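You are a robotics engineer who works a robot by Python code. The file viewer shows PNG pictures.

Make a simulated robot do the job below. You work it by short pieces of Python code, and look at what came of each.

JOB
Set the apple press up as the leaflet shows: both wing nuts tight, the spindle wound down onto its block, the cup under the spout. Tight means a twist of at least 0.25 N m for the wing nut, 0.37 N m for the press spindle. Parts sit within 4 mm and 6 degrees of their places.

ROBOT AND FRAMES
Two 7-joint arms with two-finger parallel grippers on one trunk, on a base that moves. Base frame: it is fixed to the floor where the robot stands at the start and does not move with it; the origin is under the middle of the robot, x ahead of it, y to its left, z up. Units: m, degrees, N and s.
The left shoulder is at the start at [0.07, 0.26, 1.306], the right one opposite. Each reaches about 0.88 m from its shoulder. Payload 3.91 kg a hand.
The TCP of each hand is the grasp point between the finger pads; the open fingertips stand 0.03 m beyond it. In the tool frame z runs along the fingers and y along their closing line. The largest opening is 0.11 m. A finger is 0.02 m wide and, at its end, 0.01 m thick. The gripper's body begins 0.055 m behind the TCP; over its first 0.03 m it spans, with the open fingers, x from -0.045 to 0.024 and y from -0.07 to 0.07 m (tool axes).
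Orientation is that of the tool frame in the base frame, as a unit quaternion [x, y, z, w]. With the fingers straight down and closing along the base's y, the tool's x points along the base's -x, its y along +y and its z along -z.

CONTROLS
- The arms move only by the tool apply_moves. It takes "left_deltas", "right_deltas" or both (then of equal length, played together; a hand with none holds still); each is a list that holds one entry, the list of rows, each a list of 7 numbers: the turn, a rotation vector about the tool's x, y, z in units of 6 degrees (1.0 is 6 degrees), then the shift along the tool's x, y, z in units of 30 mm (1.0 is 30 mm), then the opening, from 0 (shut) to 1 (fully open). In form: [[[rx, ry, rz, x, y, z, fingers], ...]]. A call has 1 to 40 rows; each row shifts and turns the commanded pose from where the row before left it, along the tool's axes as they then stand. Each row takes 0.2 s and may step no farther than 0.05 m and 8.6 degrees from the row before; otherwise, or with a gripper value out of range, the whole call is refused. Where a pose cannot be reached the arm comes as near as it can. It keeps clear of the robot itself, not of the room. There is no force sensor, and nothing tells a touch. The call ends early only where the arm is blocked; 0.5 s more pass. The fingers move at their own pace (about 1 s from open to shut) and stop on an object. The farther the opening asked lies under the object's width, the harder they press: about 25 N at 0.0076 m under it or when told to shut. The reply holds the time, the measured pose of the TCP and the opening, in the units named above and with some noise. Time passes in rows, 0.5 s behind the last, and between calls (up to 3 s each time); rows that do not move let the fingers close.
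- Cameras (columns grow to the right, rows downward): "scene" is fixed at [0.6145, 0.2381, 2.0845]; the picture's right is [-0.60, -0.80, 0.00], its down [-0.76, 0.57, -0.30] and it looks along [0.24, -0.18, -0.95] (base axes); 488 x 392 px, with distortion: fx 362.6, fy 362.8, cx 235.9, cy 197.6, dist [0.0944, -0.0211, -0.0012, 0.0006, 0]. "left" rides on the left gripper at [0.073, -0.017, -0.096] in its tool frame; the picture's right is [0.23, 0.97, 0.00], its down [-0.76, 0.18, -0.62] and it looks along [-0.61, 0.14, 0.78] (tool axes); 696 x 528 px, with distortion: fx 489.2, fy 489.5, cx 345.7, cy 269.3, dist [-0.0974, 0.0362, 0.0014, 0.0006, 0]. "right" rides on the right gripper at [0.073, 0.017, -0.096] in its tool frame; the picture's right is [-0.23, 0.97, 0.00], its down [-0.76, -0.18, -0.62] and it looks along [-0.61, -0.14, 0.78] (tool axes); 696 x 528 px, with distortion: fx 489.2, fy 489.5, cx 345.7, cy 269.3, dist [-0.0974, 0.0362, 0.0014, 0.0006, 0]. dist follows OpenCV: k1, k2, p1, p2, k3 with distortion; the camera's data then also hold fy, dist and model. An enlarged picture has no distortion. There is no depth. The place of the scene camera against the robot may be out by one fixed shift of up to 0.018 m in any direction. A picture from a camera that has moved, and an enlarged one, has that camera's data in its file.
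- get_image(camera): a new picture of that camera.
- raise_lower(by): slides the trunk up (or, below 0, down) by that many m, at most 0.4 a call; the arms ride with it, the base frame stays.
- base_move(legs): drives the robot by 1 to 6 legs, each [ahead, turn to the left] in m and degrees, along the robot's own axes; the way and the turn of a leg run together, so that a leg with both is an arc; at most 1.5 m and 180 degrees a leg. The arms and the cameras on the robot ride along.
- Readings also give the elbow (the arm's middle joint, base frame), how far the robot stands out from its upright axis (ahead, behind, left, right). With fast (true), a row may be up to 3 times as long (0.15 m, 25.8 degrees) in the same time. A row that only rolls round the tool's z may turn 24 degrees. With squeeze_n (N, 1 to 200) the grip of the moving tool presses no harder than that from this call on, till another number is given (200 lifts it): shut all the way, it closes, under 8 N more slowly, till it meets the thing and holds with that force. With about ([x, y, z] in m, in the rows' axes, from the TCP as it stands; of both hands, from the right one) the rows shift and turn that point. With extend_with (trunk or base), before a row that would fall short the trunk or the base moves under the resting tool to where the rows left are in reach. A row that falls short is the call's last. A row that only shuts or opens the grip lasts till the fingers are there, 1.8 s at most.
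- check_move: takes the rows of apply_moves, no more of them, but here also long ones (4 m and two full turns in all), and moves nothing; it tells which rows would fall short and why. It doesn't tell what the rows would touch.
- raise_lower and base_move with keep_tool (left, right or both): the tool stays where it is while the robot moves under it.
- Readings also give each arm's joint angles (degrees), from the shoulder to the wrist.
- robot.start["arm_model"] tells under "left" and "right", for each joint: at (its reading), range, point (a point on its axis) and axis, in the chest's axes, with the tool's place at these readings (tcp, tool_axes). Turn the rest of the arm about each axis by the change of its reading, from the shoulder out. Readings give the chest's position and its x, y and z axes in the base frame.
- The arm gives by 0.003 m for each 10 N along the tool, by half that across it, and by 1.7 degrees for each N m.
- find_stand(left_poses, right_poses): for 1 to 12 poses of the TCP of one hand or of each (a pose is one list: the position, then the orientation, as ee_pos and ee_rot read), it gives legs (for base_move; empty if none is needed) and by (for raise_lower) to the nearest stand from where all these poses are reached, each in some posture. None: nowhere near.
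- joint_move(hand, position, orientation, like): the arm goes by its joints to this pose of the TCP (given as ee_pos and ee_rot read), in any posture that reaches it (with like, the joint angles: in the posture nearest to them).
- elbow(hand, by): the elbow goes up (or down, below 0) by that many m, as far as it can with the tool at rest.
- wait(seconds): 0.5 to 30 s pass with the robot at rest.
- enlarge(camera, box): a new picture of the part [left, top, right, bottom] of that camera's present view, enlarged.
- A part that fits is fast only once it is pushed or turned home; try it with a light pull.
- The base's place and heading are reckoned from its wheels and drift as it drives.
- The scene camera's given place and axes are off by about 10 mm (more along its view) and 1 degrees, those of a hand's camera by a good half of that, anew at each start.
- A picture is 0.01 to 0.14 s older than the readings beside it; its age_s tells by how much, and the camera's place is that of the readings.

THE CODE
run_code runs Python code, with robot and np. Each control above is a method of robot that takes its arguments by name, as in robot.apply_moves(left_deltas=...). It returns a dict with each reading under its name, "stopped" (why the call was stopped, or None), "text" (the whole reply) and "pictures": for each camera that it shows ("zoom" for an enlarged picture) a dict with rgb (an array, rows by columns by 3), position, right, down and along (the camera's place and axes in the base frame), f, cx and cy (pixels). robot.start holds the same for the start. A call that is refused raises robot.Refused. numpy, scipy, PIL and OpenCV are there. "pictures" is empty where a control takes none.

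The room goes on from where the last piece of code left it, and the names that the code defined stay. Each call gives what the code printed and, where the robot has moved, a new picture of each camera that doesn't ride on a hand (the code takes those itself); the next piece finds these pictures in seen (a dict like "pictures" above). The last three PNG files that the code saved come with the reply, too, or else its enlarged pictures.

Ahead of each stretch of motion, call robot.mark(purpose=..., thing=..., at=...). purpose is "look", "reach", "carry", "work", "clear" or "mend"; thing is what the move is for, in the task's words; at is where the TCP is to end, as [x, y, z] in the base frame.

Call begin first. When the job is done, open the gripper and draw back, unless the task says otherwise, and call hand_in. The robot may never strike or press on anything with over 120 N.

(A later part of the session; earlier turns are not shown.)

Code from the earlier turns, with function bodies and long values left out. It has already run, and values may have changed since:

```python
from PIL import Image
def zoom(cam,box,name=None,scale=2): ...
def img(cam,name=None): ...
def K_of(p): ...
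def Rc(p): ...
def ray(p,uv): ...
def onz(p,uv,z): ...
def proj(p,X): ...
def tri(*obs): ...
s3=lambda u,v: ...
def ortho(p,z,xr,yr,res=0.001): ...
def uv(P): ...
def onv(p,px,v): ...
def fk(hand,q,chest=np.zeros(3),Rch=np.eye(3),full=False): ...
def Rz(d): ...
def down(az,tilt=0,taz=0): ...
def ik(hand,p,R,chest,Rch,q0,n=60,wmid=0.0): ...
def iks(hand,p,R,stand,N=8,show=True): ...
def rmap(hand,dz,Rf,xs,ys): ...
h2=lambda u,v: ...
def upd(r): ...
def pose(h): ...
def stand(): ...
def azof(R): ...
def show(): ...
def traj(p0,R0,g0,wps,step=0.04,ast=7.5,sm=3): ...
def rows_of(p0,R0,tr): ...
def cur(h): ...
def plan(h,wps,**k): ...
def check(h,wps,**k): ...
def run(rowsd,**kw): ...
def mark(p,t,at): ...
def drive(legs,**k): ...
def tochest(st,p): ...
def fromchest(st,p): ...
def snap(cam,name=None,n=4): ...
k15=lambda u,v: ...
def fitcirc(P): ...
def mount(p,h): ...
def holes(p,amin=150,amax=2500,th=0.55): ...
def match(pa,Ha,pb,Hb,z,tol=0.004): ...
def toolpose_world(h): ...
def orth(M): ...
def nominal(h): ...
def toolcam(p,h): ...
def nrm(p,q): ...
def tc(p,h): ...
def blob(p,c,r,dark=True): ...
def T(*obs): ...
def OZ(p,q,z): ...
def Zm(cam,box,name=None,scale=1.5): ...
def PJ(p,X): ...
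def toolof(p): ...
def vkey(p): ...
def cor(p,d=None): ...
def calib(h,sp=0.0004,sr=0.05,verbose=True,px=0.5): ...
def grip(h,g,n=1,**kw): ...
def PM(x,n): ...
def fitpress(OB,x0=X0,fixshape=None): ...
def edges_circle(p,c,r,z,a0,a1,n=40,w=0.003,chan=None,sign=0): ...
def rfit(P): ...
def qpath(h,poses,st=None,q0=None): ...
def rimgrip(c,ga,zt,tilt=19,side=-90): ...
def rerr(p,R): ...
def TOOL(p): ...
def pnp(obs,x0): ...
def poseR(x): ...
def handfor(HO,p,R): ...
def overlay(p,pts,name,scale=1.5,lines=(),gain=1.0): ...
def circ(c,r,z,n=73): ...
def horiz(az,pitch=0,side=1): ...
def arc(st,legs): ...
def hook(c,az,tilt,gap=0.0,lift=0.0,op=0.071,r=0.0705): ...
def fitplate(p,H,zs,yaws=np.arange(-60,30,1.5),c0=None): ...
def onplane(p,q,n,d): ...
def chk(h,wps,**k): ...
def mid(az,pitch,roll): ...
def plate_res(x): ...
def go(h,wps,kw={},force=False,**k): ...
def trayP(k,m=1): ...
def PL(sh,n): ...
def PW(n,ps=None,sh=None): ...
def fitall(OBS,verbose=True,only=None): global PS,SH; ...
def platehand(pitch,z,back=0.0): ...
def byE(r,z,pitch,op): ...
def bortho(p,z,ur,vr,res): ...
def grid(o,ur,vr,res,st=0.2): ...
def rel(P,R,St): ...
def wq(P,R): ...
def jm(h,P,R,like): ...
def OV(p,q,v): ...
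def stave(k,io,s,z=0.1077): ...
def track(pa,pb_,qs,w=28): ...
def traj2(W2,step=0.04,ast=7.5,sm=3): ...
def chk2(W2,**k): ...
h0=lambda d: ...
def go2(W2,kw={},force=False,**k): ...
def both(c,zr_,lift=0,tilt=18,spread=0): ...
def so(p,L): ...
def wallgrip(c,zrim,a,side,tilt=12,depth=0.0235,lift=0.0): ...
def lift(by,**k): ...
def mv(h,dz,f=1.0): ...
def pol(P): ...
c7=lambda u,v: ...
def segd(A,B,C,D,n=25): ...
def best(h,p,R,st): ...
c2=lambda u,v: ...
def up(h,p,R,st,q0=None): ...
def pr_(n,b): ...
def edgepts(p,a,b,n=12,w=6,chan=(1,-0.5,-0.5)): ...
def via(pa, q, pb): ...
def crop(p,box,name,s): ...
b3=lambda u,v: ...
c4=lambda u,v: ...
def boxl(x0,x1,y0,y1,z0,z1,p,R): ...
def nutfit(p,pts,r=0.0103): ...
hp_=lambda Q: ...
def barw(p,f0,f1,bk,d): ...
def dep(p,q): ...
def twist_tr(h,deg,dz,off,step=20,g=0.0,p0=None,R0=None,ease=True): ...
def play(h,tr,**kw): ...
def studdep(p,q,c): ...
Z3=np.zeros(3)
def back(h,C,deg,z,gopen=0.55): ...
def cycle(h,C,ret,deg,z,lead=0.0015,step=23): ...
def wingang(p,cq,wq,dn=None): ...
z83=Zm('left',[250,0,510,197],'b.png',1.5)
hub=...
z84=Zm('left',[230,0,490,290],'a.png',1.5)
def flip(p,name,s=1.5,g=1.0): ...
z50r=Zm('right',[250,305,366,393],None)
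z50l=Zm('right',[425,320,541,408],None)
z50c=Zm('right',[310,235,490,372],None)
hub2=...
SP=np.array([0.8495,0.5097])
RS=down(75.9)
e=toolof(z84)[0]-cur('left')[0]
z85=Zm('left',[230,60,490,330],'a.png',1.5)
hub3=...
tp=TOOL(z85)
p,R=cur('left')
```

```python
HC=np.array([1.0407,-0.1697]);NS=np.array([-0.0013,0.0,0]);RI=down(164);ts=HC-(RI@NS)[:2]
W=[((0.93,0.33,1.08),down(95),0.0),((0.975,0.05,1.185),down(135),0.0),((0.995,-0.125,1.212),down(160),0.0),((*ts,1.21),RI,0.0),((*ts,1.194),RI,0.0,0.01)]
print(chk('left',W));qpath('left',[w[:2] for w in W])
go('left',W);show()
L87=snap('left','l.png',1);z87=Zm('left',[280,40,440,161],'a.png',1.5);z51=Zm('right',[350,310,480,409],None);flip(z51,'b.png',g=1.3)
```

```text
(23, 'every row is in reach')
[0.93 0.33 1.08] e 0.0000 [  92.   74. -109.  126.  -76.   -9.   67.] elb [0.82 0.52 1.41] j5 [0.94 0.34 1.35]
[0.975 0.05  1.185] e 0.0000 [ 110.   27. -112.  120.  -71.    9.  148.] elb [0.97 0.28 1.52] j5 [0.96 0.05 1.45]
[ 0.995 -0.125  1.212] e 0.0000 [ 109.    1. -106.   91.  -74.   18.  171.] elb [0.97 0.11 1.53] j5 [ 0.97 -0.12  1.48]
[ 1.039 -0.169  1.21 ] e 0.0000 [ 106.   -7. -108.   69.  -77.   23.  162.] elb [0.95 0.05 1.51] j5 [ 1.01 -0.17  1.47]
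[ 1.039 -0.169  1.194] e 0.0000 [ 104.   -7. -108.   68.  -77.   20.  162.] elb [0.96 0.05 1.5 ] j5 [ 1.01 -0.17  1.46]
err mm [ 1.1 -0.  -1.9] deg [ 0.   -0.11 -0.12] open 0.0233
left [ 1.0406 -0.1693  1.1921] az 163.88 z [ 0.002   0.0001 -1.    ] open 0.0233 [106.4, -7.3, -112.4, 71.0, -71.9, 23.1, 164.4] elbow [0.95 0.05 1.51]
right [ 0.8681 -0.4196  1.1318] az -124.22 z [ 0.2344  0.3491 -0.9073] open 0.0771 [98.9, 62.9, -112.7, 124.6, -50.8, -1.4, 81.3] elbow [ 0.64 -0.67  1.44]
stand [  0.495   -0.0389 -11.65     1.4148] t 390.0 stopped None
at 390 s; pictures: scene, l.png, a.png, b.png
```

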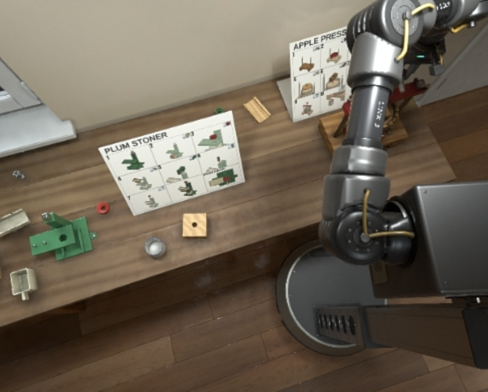

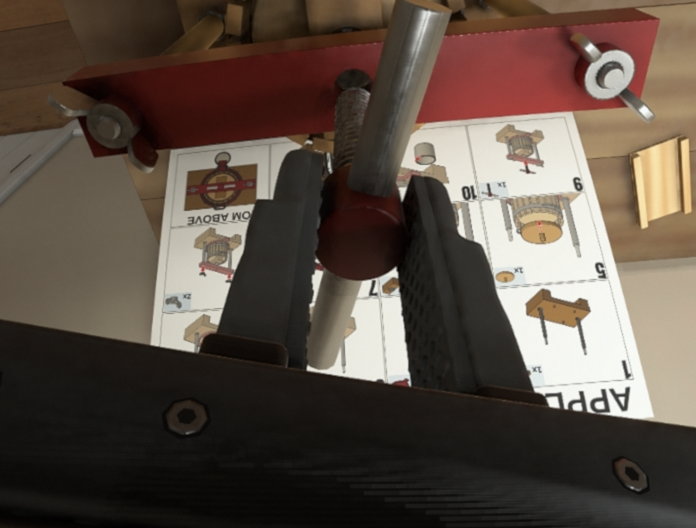

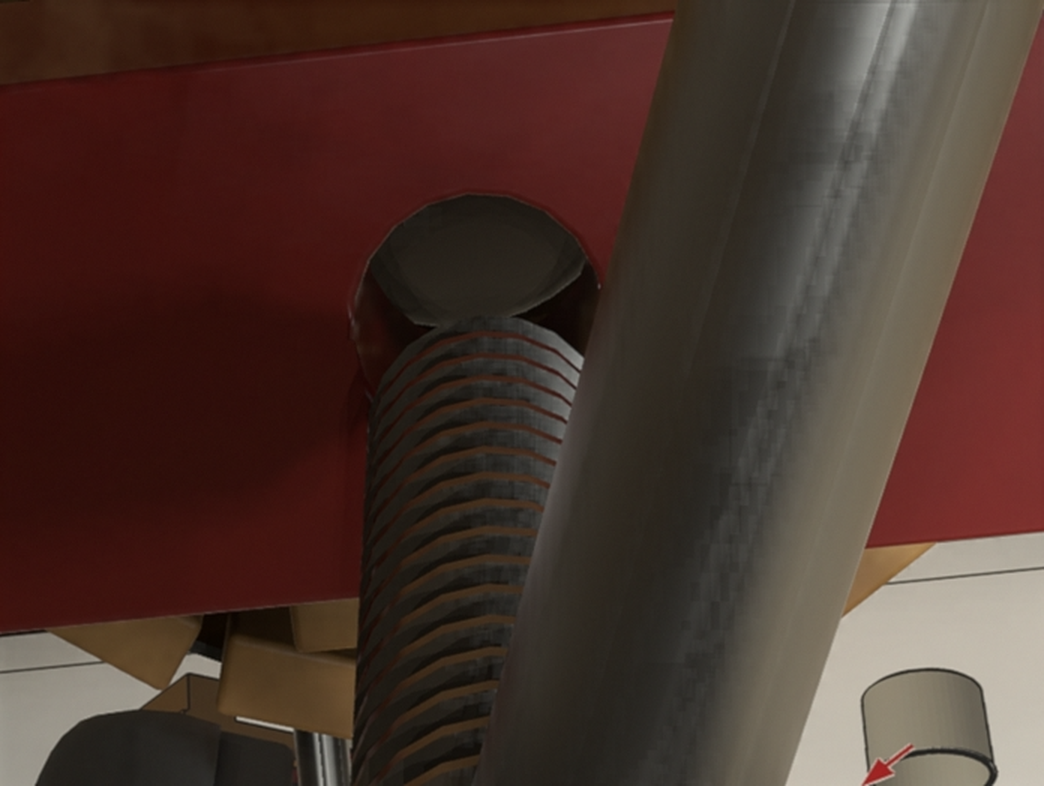

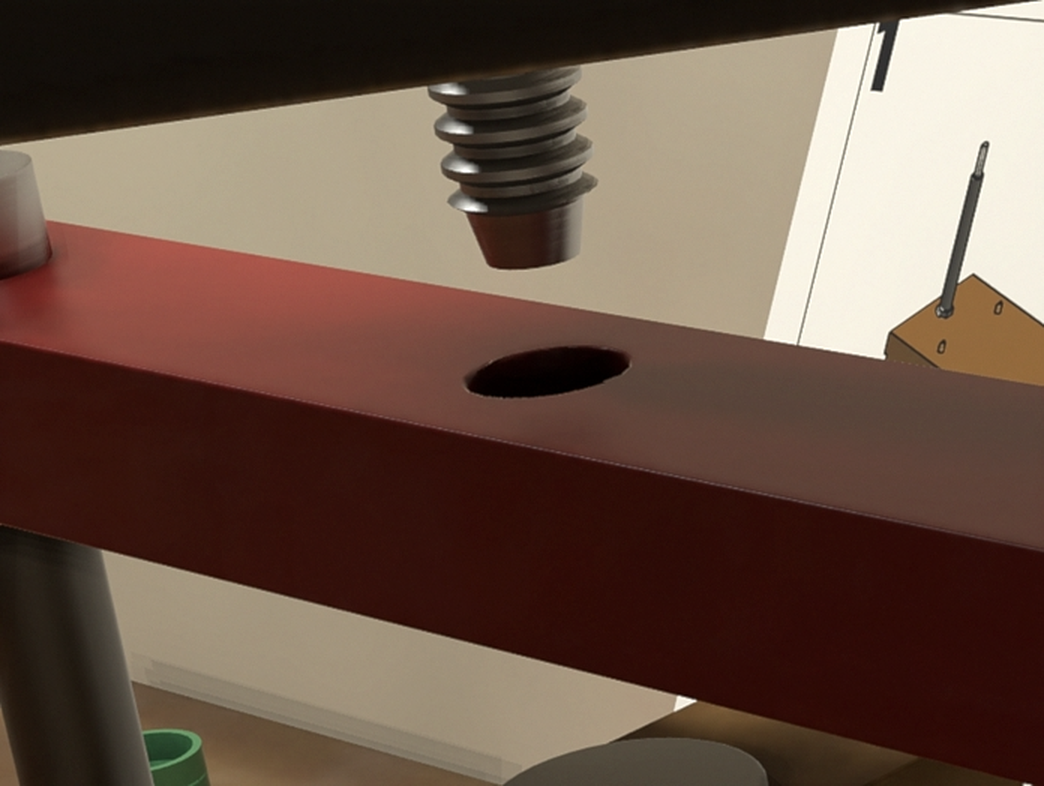

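```python
def fl(p,u,v,s=1.5):
    H_,W_=p['rgb'].shape[:2];a,b=k15(u,v);return (W_-1-a,H_-1-b)
hole=fitcirc([OZ(z87,k15(*q),1.070) for q in [(349,322),(362,268),(385,235),(420,205),(468,192),(520,199),(565,226),(592,268),(602,295),(356,365),(372,402)]]);print('hole L',hole)
hR_=OZ(z51,fl(z51,548,372),1.070);print('hole R',hR_,T((z51,fl(z51,548,372)),(z87,PJ(z87,np.r_[hole[0],1.070])[0])))
o,d=ray(cor(z51),fl(z51,533,260));o2,d2=ray(cor(z51),fl(z51,548,372))
t=((hR_[:2]-o[:2])@d[:2])/(d[:2]@d[:2]);tip=o+d*t;print('tip at hole range',tip,'lateral',tip[:2]-hR_[:2])
o,d=ray(cor(z51),fl(z51,522,192));t=((hR_[:2]-o[:2])@d[:2])/(d[:2]@d[:2]);ring=o+d*t;print('ring',ring,ring[:2]-hR_[:2])
o,d=ray(cor(z51),fl(z51,506,88));t=((hR_[:2]-o[:2])@d[:2])/(d[:2]@d[:2]);r2=o+d*t;print('ring+3',r2,r2[:2]-hR_[:2])
print('left cam ring',fitcirc([OZ(z87,k15(*q),ring[2]) for q in [(375,400),(385,375),(410,345),(440,324),(480,315),(520,318),(555,332),(583,355)]]))
print(toolof(z87)[0],toolof(z87)[0]+toolof(z87)[1]@np.array([-0.0013,0,0.11]))
```

```text
hole L (array([ 1.0397, -0.1689]), np.float64(0.008891777935896895), np.float64(7.868619773643813e-05))
hole R [ 1.036  -0.1761  1.07  ] (array([ 1.0408, -0.1691,  1.0675]), [0.0003, 0.0003])
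tip at hole range [ 1.0363 -0.1763  1.0818] lateral [ 0.0003 -0.0002]
ring [ 1.0363 -0.1763  1.0889] [ 0.0003 -0.0002]
ring+3 [ 1.0364 -0.1763  1.0995] [ 0.0003 -0.0003]
left cam ring (array([ 1.0407, -0.1682]), np.float64(0.007834200060955846), np.float64(3.662465814179771e-05))
[ 1.0404 -0.1674  1.1916] [ 1.0419 -0.1677  1.0816]
at 390 s; pictures: none, as the robot has not moved
```

```python
p,R=cur('left');pb=p+[-0.0008,-0.0005,0]
go('left',[(pb-[0,0,0.01],R,0.0,0.007),(pb-[0,0,0.024],R,0.0,0.004)],sm=2)
z52=Zm('right',[350,270,480,409],None);flip(z52,'b.png',g=1.3);L88=snap('left','l.png',1);print(toolof(L88)[0],cur('left')[0])
```

```text
err mm [0.7 0.6 4. ] deg [ 0.   -0.11 -0.23] open 0.0233
[ 1.0398 -0.1696  1.1755] [ 1.0387 -0.1698  1.17  ]
at 391 s; pictures: scene, b.png, l.png
```

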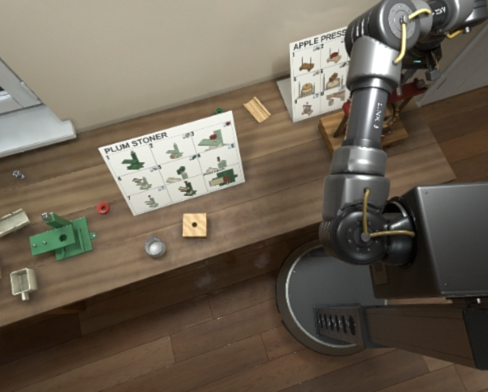

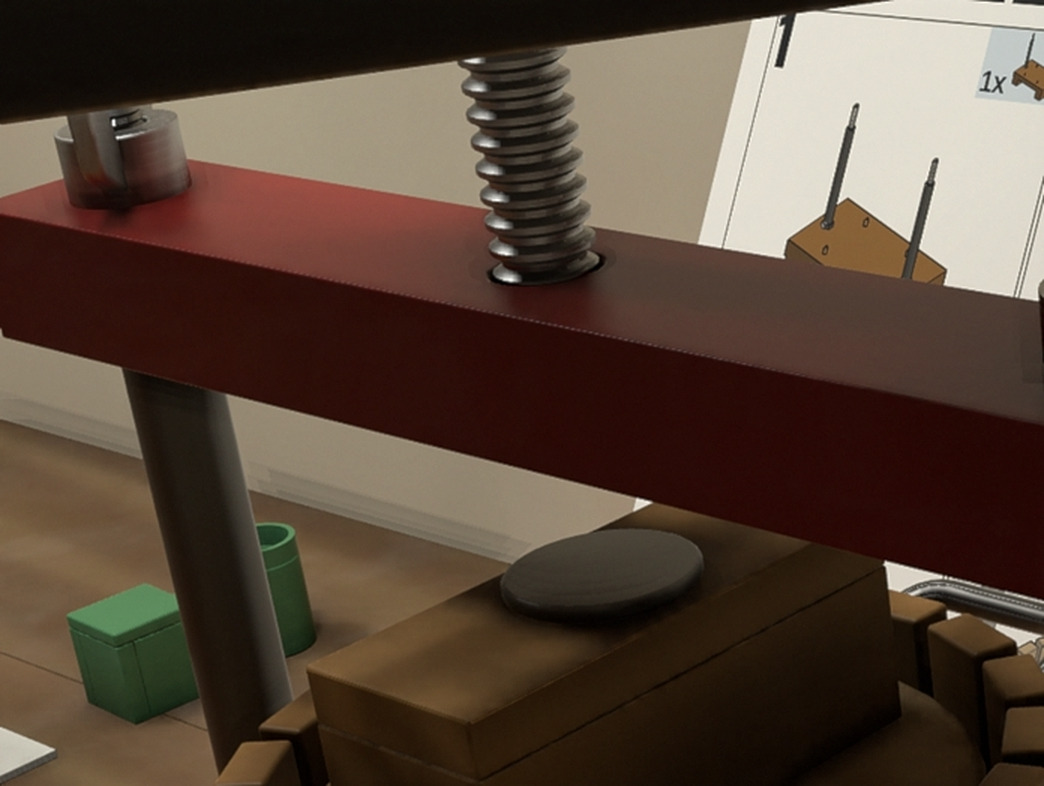

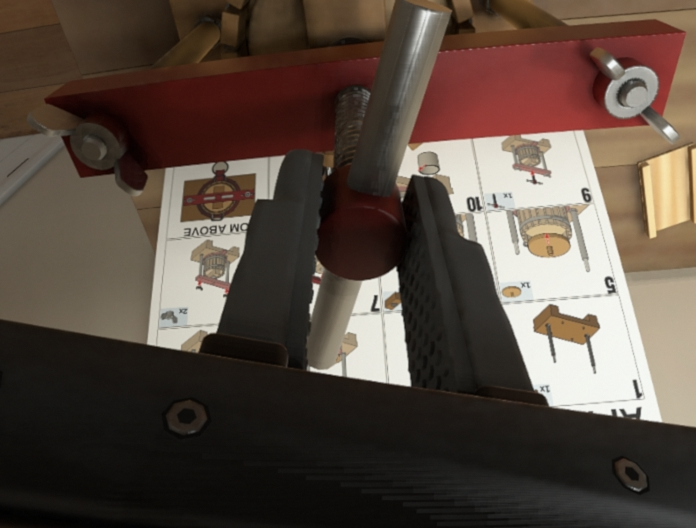

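```python
p,R=cur('left');CS=np.array([1.0402,-0.1698]);mark('work','press spindle',(*CS,1.13))
play('left',twist_tr('left',335,0.002,NS,step=20,p0=np.r_[CS,p[2]]-R@NS,R0=R));show()
z53=Zm('right',[350,270,480,409],None);flip(z53,'b.png',g=1.3);L89=snap('left','l.png',1);print(toolof(L89)[0],cur('left')[0])
```

```text
err mm [ 0.3 -0.2 -2.1] deg [-0.03  0.11 -0.05] open 0.0233 z 1.1659 az -171.0 q7 -158.3
left [ 1.0392 -0.1702  1.1659] az -171.05 z [-0.0019 -0.0005 -1.    ] open 0.0233 [112.3, -11.4, -130.9, 76.2, -49.5, 31.3, -158.3] elbow [0.94 0.03 1.54]
right [ 0.8687 -0.4196  1.1313] az -124.06 z [ 0.2356  0.3506 -0.9064] open 0.0771 [98.9, 62.9, -112.7, 124.6, -50.8, -1.4, 81.3] elbow [ 0.64 -0.67  1.43]
stand [  0.495   -0.0389 -11.65     1.4165] t 395.5 stopped None
[ 1.0388 -0.17    1.1663] [ 1.0389 -0.17    1.168 ]
at 396 s; pictures: scene, b.png, l.png
```

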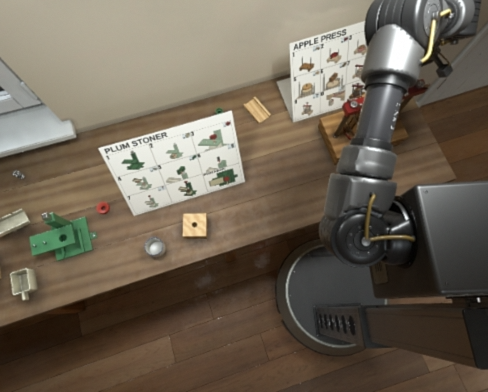

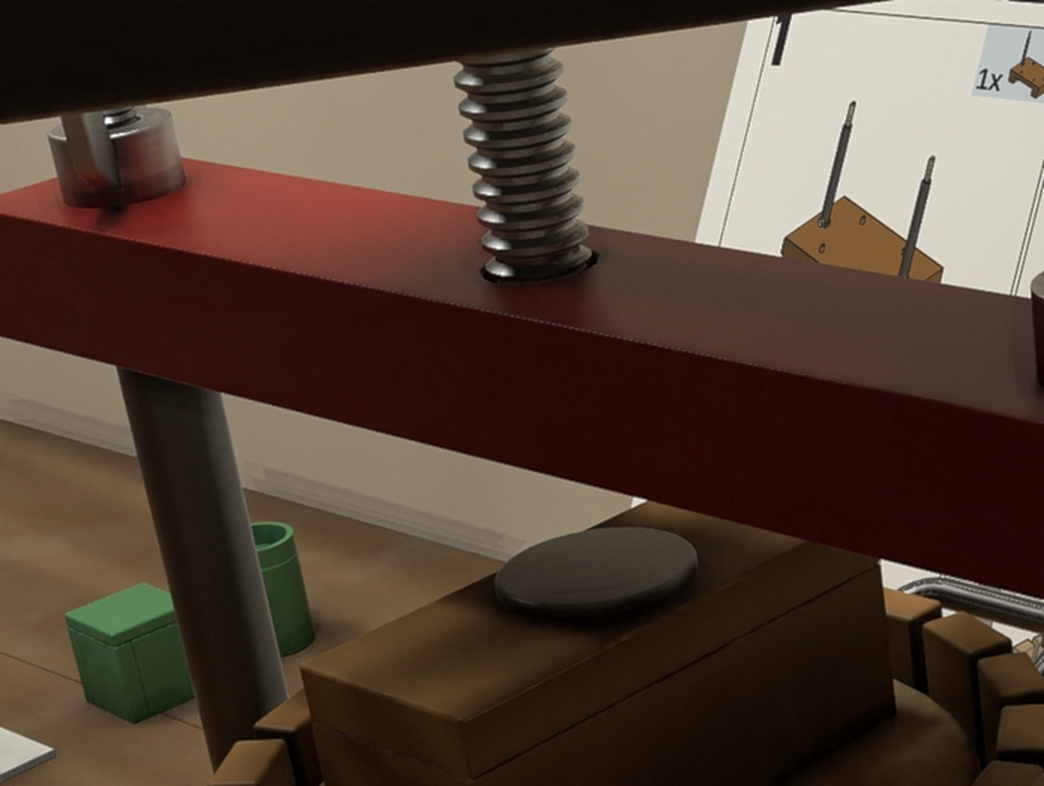

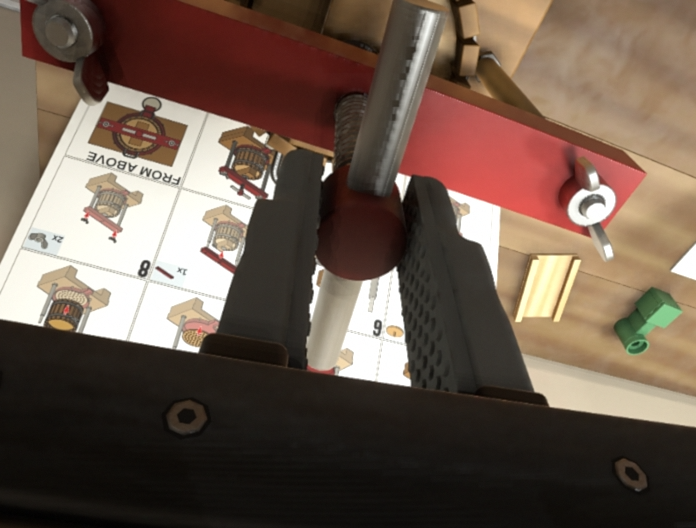

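```python
def crank_tr(phi0,deg,z0,lead,R0,dyaw,r=0.038,step=24):
    n=int(np.ceil(deg/step));out=[]
    for i in range(1,n+1):
        f=i/n;a=np.radians(phi0-deg*f);out.append((np.array([CS[0]+r*np.cos(a),CS[1]+r*np.sin(a),z0-lead*deg*f/360]),Rz(dyaw*f)@R0,0.0))
    return out
p,R=cur('left');phi0=-119;a=np.radians(phi0);st0=np.r_[CS+0.038*np.array([np.cos(a),np.sin(a)]),1.166]
R2=Rz(25)@R
pre=[(np.r_[p[:2],1.166],R,0.0),(np.r_[p[:2],1.166],R,0.33)]
mid=traj(pre[-1][0],R,0.33,[((p[0],p[1],1.197),R,0.33,0.02),((st0[0],st0[1],1.197),Rz(15)@R,0.0,0.012),(st0,R2,0.0,0.015)],sm=2)
cr=crank_tr(phi0,385,1.166,0.008,R2,50)
rows=rows_of(p,R,pre+mid+cr);print(len(rows),robot.check_move(left_deltas=[rows])['text'])
qpath('left',[c[:2] for c in cr[::2]])
```

```text
27 every row is in reach
[ 1.01  -0.193  1.165] e 0.0000 [ 108.  -12. -120.   74.  -62.   25. -133.] elb [0.94 0.03 1.51] j5 [ 0.98 -0.19  1.43]
[ 1.002 -0.165  1.164] e 0.0000 [ 107.   -7. -117.   82.  -63.   21. -126.] elb [0.95 0.06 1.51] j5 [ 0.98 -0.16  1.43]
[ 1.017 -0.14   1.163] e 0.0000 [ 107.   -3. -117.   84.  -64.   19. -122.] elb [0.96 0.08 1.51] j5 [ 0.99 -0.14  1.43]
[ 1.045 -0.132  1.162] e 0.0000 [ 106.   -3. -118.   78.  -65.   21. -122.] elb [0.97 0.08 1.51] j5 [ 1.02 -0.13  1.42]
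[ 1.07  -0.147  1.161] e 0.0000 [ 105.   -7. -120.   68.  -65.   25. -122.] elb [0.96 0.06 1.5 ] j5 [ 1.04 -0.15  1.42]
[ 1.078 -0.175  1.16 ] e 0.0000 [ 103.  -13. -122.   57.  -66.   30. -120.] elb [0.94 0.02 1.48] j5 [ 1.04 -0.18  1.42]
[ 1.063 -0.2    1.159] e 0.0000 [ 103.  -16. -122.   54.  -67.   30. -113.] elb [0.93 0.   1.48] j5 [ 1.02 -0.2   1.42]
[ 1.034 -0.207  1.158] e 0.0000 [ 103.  -15. -118.   61.  -68.   26. -102.] elb [0.94 0.01 1.48] j5 [ 1.   -0.21  1.42]
[ 1.009 -0.192  1.157] e 0.0000 [ 104.  -11. -115.   73.  -68.   21.  -89.] elb [0.95 0.03 1.49] j5 [ 0.98 -0.19  1.42]
at 396 s; pictures: scene
```

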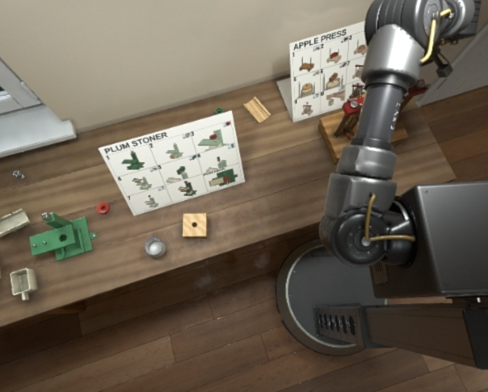

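```python
play('left',pre+mid);show()
z54_=Zm('right',[350,270,480,409],None);flip(z54_,'b.png',g=1.3);L90=snap('left','l.png',1)
```

```text
err mm [ 0.3  1.2 -0.7] deg [-0.   -0.26 -0.  ] open 0.0001 z 1.1653 az -146.0 q7 -135.2
left [ 1.0221 -0.2019  1.1653] az -146.00 z [ 0.0045 -0.     -1.    ] open 0.0001 [109.5, -14.8, -125.5, 71.2, -56.3, 30.0, -135.2] elbow [0.93 0.01 1.52]
right [ 0.8688 -0.4191  1.1315] az -124.22 z [ 0.2344  0.3491 -0.9073] open 0.0771 [98.9, 62.9, -112.8, 124.6, -50.8, -1.4, 81.3] elbow [ 0.64 -0.67  1.43]
stand [  0.495   -0.0389 -11.65     1.4153] t 398.8 stopped None
at 399 s; pictures: scene, b.png, l.png
```

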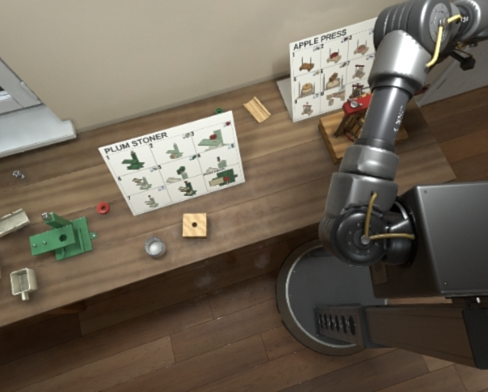

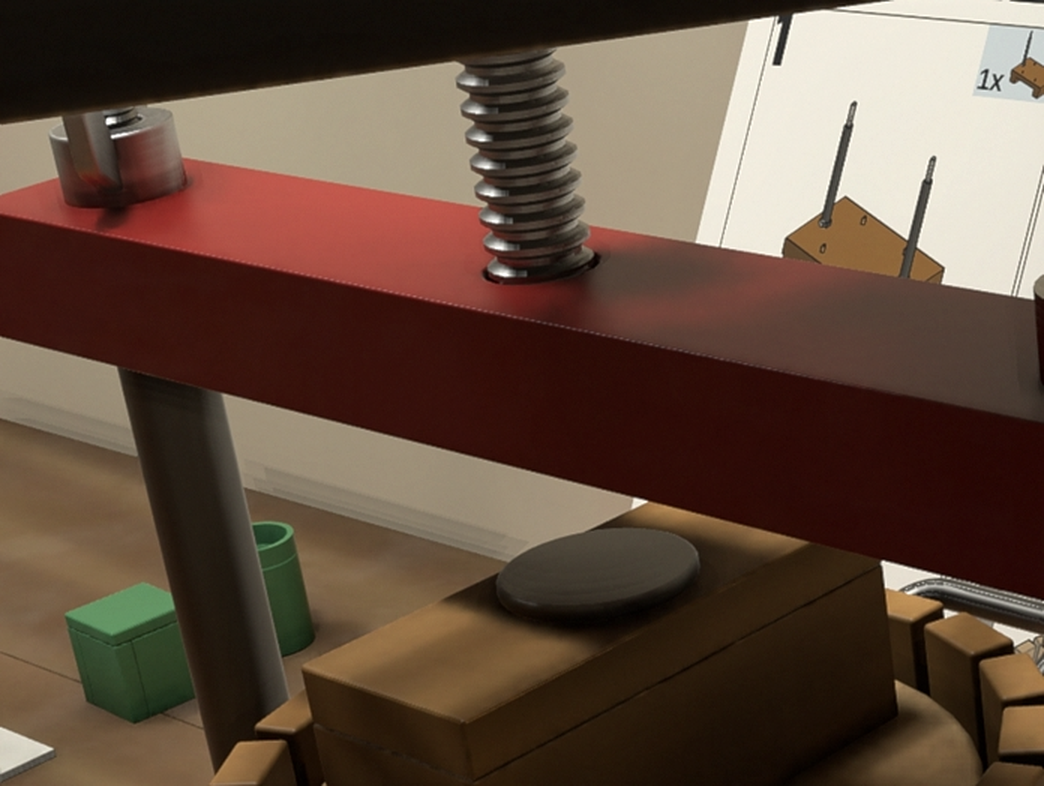

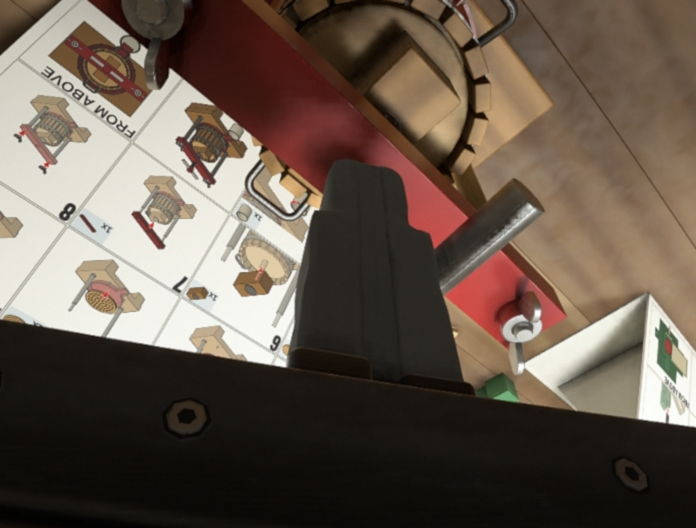

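```python
play('left',cr);show()
z55=Zm('right',[350,270,480,409],None);flip(z55,'b.png',g=1.3);L91=snap('left','l.png',1)
```

```text
err mm [1.9 1.5 0.5] deg [ 0.11 -0.23 -0.11] open 0.0001 z 1.1579 az -96.1 q7 -89.6
left [ 1.0113 -0.1907  1.1579] az -96.11 z [ 0.0041  0.0019 -1.    ] open 0.0001 [103.8, -10.6, -114.2, 73.0, -68.0, 20.5, -89.6] elbow [0.95 0.03 1.49]
right [ 0.869  -0.419   1.1314] az -124.22 z [ 0.2344  0.3491 -0.9073] open 0.0771 [98.9, 62.9, -112.7, 124.6, -50.7, -1.4, 81.3] elbow [ 0.64 -0.67  1.43]
stand [  0.495   -0.0389 -11.65     1.4153] t 402.7 stopped None
at 403 s; pictures: scene, b.png, l.png
```

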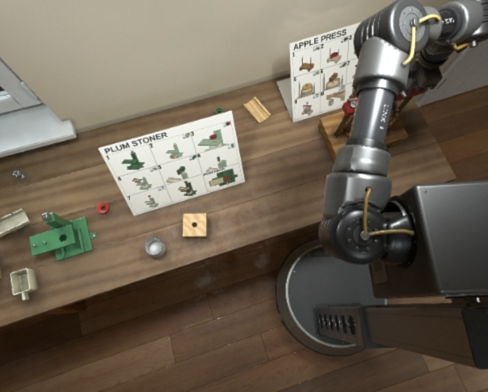

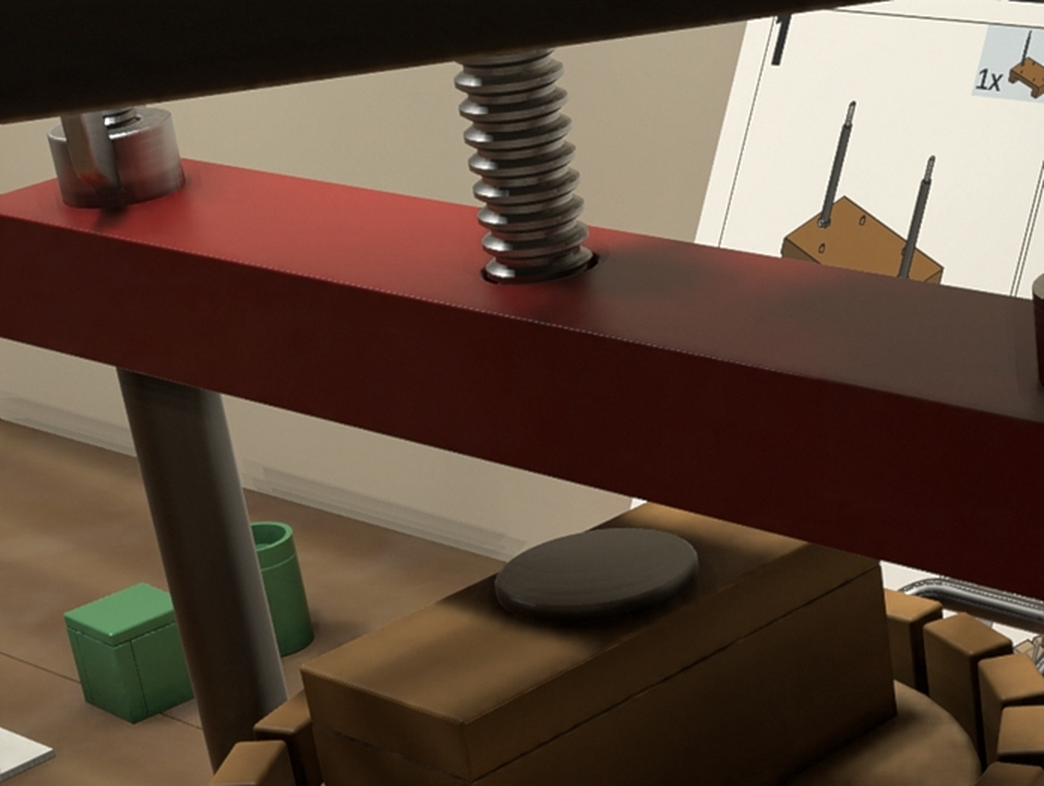

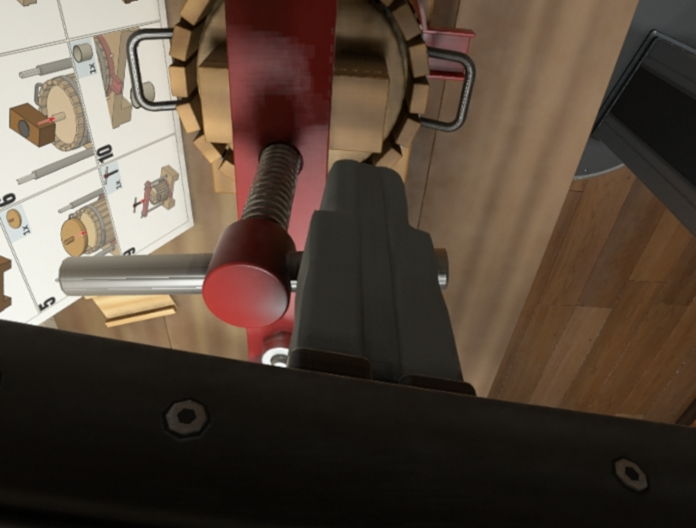

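```python
def onaxis(p,q,C):
    o,d=ray(cor(p),q);t=((np.array(C)[:2]-o[:2])@d[:2])/(d[:2]@d[:2]);X=o+d*t;return X[2],np.linalg.norm(X[:2]-C[:2])
hp91=[(203,290),(212,272),(245,263),(280,275),(290,298),(278,320),(248,328),(217,315)]
for z in (1.148,1.152,1.156): print(z,fitcirc([OZ(L91,q,z) for q in hp91]))
print(onaxis(L91,(246.5,295.5),CS),onaxis(L89,(361,241),CS),'hole',OZ(L91,(280,159),1.07))
a,b=OZ(L91,(60,275),1.143),OZ(L91,(447,268),1.143);print(np.degrees(np.arctan2(*(b-a)[1::-1])),np.linalg.norm(b-a))
print('plate',T((z55,fl(z55,597,567)),(z50c,fl(z50c,518,370))),onaxis(z55,fl(z55,597,567),CS),'hole',onaxis(z55,fl(z55,540,266),CS))
```

```text
1.148 (array([ 1.0416, -0.1651]), np.float64(0.01225987102254184), np.float64(0.0002410857668324236))
1.152 (array([ 1.041 , -0.1687]), np.float64(0.011781937821925215), np.float64(0.0002316873896423822))
1.156 (array([ 1.0403, -0.1724]), np.float64(0.011304004621263538), np.float64(0.00022228901245277676))
(np.float64(1.1529268999985702), np.float64(0.0007571867598281739)) (np.float64(1.157655390669597), np.float64(0.000344422816666154)) hole [ 1.0417 -0.1699  1.07  ]
-171.35313543267944 0.11237004646196186
plate (array([ 1.144 , -0.0348,  0.9509]), [0.0001, 0.0001]) (np.float64(1.0192035598085933), np.float64(0.002013156591742598)) hole (np.float64(1.0681918477301757), np.float64(0.0007365753562892256))
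at 403 s; pictures: none, as the robot has not moved
```

```python
phi=phi0-385;p,R=cur('left')
play('left',crank_tr(phi,1080,1.158,0.0042,R,100,step=27));phi-=1080
z56=Zm('right',[350,270,480,409],None);flip(z56,'b.png',g=1.5);L92=snap('left','l.png',1)
```

```text
err mm [2.4 0.4 0.4] deg [-0.14  0.09 -0.12] open 0.0001 z 1.1458 az 3.9 q7 8.2
at 412 s; pictures: scene, b.png, l.png
```

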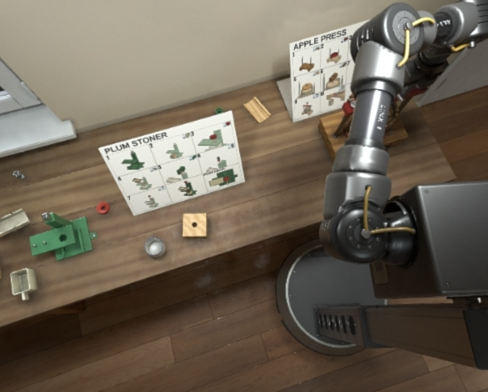

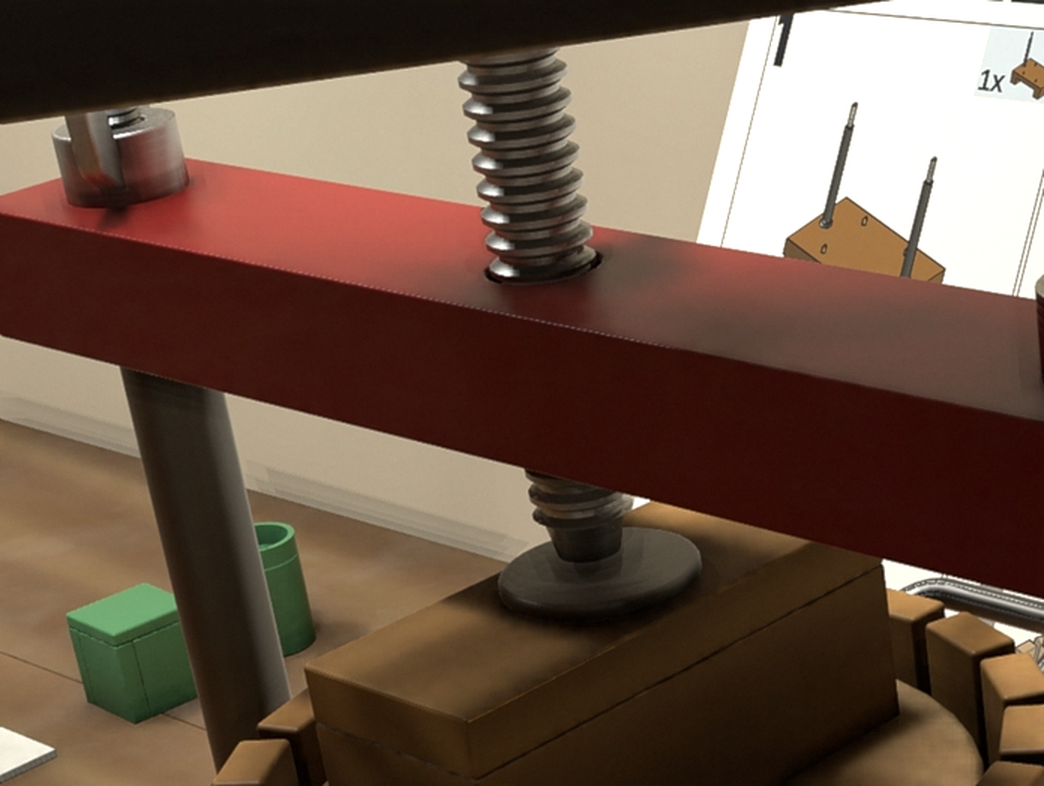

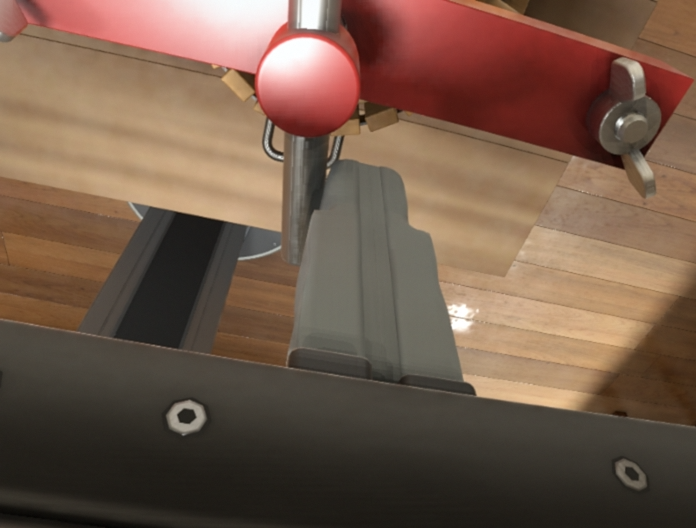

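```python
z56b=Zm('right',[360,275,450,343],None);flip(z56b,'b.png',g=1.8)
hp92=[(256,88),(268,55),(290,36),(310,33),(340,45),(357,70),(360,92),(345,122),(310,137),(275,124)]
for z in (1.122,1.126,1.13): print(z,fitcirc([OZ(L92,q,z) for q in hp92]))
a,b=OZ(L92,(298,258),1.116),OZ(L92,(315,0),1.116);print(np.degrees(np.arctan2(*(a-b)[1::-1])),a)
print('tip',onaxis(z56,fl(z56,588,551),CS),'plate',onaxis(z56,fl(z56,600,567),CS),'hole',onaxis(z56,fl(z56,544,266),CS))
```

```text
1.122 (array([ 1.0384, -0.1685]), np.float64(0.012249713024753799), np.float64(0.00019482336120351821))
1.126 (array([ 1.0398, -0.1685]), np.float64(0.011826254349365682), np.float64(0.00018808853873973546))
1.13 (array([ 1.0411, -0.1684]), np.float64(0.011402795674072578), np.float64(0.00018135371627586423))
-169.25251091103934 [ 0.9842 -0.1787  1.116 ]
tip (np.float64(1.0230746852627475), np.float64(0.0001759000189868244)) plate (np.float64(1.0201057903866886), np.float64(0.0012727302472190954)) hole (np.float64(1.0690966569526557), np.float64(0.00024254456202846064))
at 412 s; pictures: b.png
```

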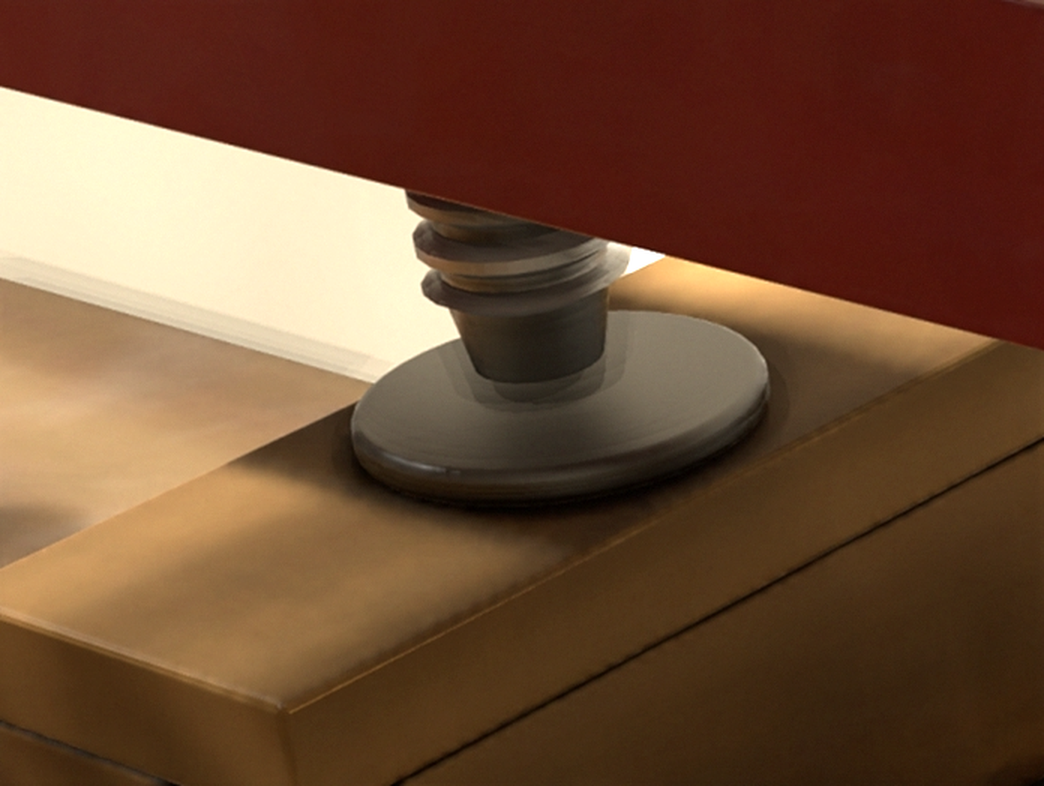

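```python
p,R=cur('left');RG=down(166);c=np.array([1.040,-0.1692])
tr=traj(p,R,0.0,[((p[0],p[1]-0.003,1.166),Rz(15)@R,0.0,0.012),((*c,1.168),down(110),0.42),((*c,1.166),RG,0.42),((*c,1.1335),RG,0.42,0.012)],ast=22,sm=2)
play('left',tr);show()
L93=snap('left','l.png',1)
```

```text
err mm [1.9 1.1 0.2] deg [ 0.11  0.12 -0.05] open 0.046 z 1.1337 az 165.9 q7 164.4
left [ 1.0419 -0.1681  1.1337] az 165.95 z [-0.0021  0.0019 -1.    ] open 0.046 [99.4, -7.6, -112.4, 68.2, -71.2, 17.2, 164.4] elbow [0.96 0.05 1.46]
right [ 0.8685 -0.4204  1.1308] az -124.06 z [ 0.2356  0.3506 -0.9064] open 0.0771 [99.4, 63.0, -112.5, 124.8, -51.3, -1.0, 81.7] elbow [ 0.64 -0.67  1.43]
stand [  0.495   -0.0389 -11.65     1.4123] t 415.8 stopped None
at 416 s; pictures: scene, l.png
```

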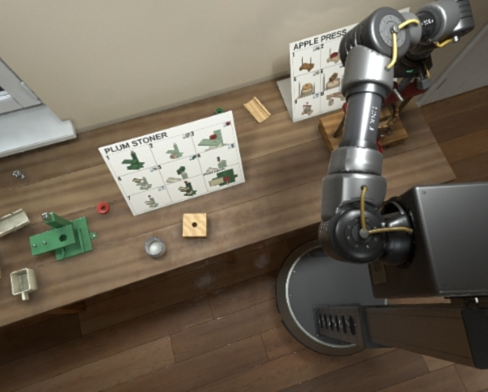

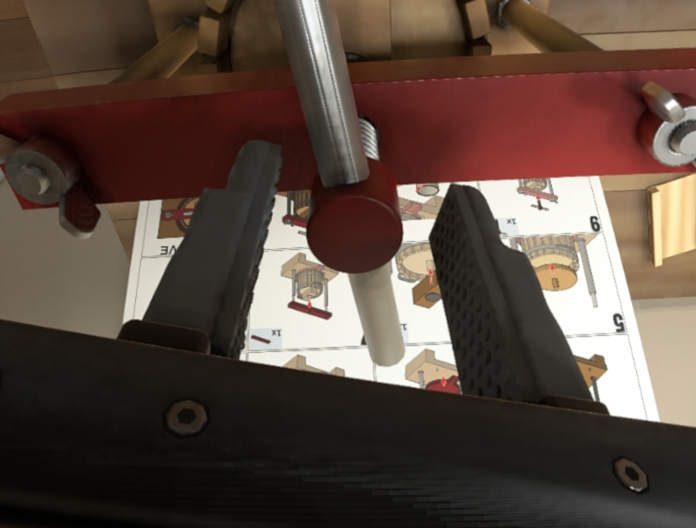

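```python
o=onz(TOOL(L93),(354.5,234),0.008);print(o);p,R=cur('left');p=p+R@np.r_[o[:2],0]*0.7
play('left',[(p,R,0.42),(p,R,0.0)]+twist_tr('left',100,0.0022,Z3,step=15,p0=p,R0=R))
z57=Zm('right',[360,275,450,343],None);flip(z57,'b.png',g=1.8);L94=snap('left','l.png',1)
```

```text
[ 0.0008 -0.0019  0.008 ]
err mm [1.6 2.4 1.4] deg [0.08 0.08 6.13] open 0.0482 z 1.1327 az 72.1 q7 78.0
at 419 s; pictures: scene, b.png, l.png
```

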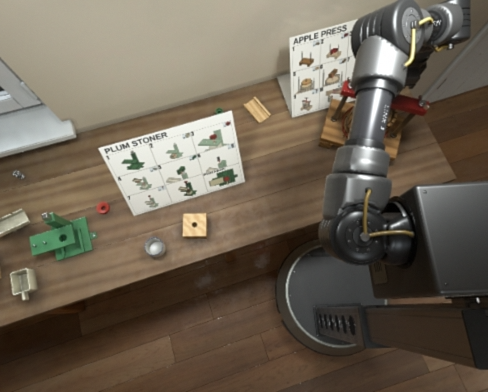

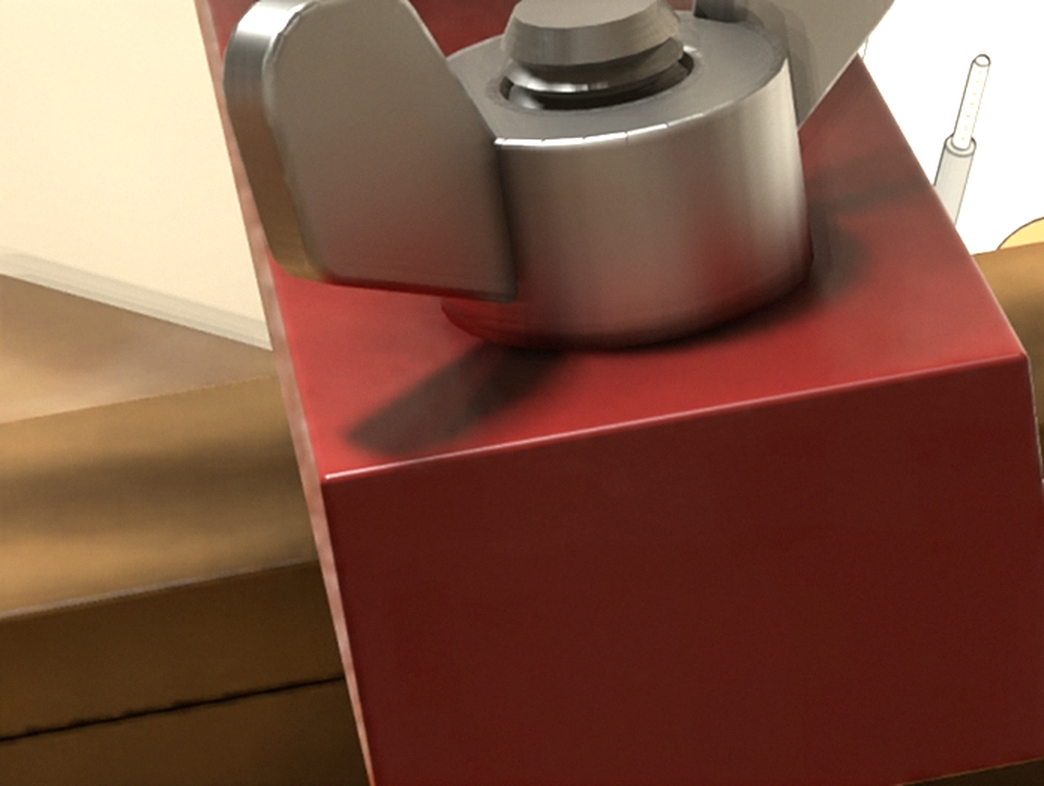

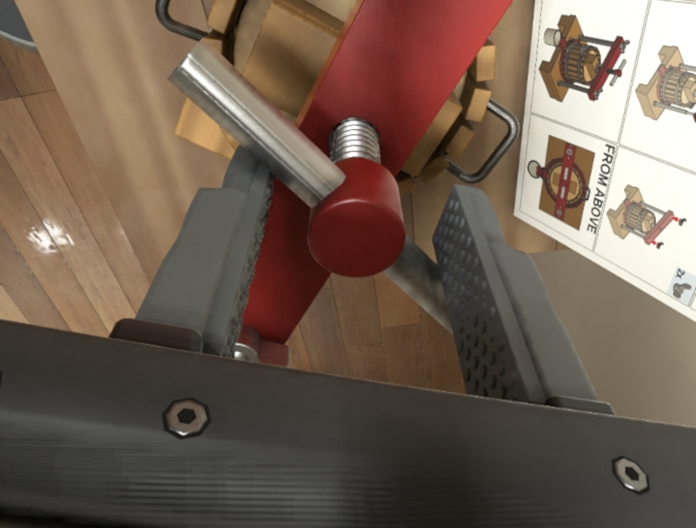

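```python
S=snap('scene',None,1);zs9=Zm('scene',[270,10,450,180],'a.png',2);R58=snap('right',None,1);flip(R58,'b.png',g=1.3);L95=snap('left','l.png',1);show()
```

```text
left [ 1.0407 -0.168   1.1327] az 72.13 z [-0.0014  0.0014 -1.    ] open 0.0482 [104.6, -10.1, -124.7, 71.7, -58.3, 24.9, 78.0] elbow [0.95 0.04 1.49]
right [ 0.8681 -0.4202  1.1308] az -124.15 z [ 0.2372  0.349  -0.9066] open 0.0771 [98.9, 62.9, -112.6, 124.6, -50.8, -1.4, 81.3] elbow [ 0.64 -0.67  1.43]
stand [  0.495   -0.0389 -11.65     1.4157] t 418.5 stopped None
at 423 s; pictures: a.png, b.png, l.png
```

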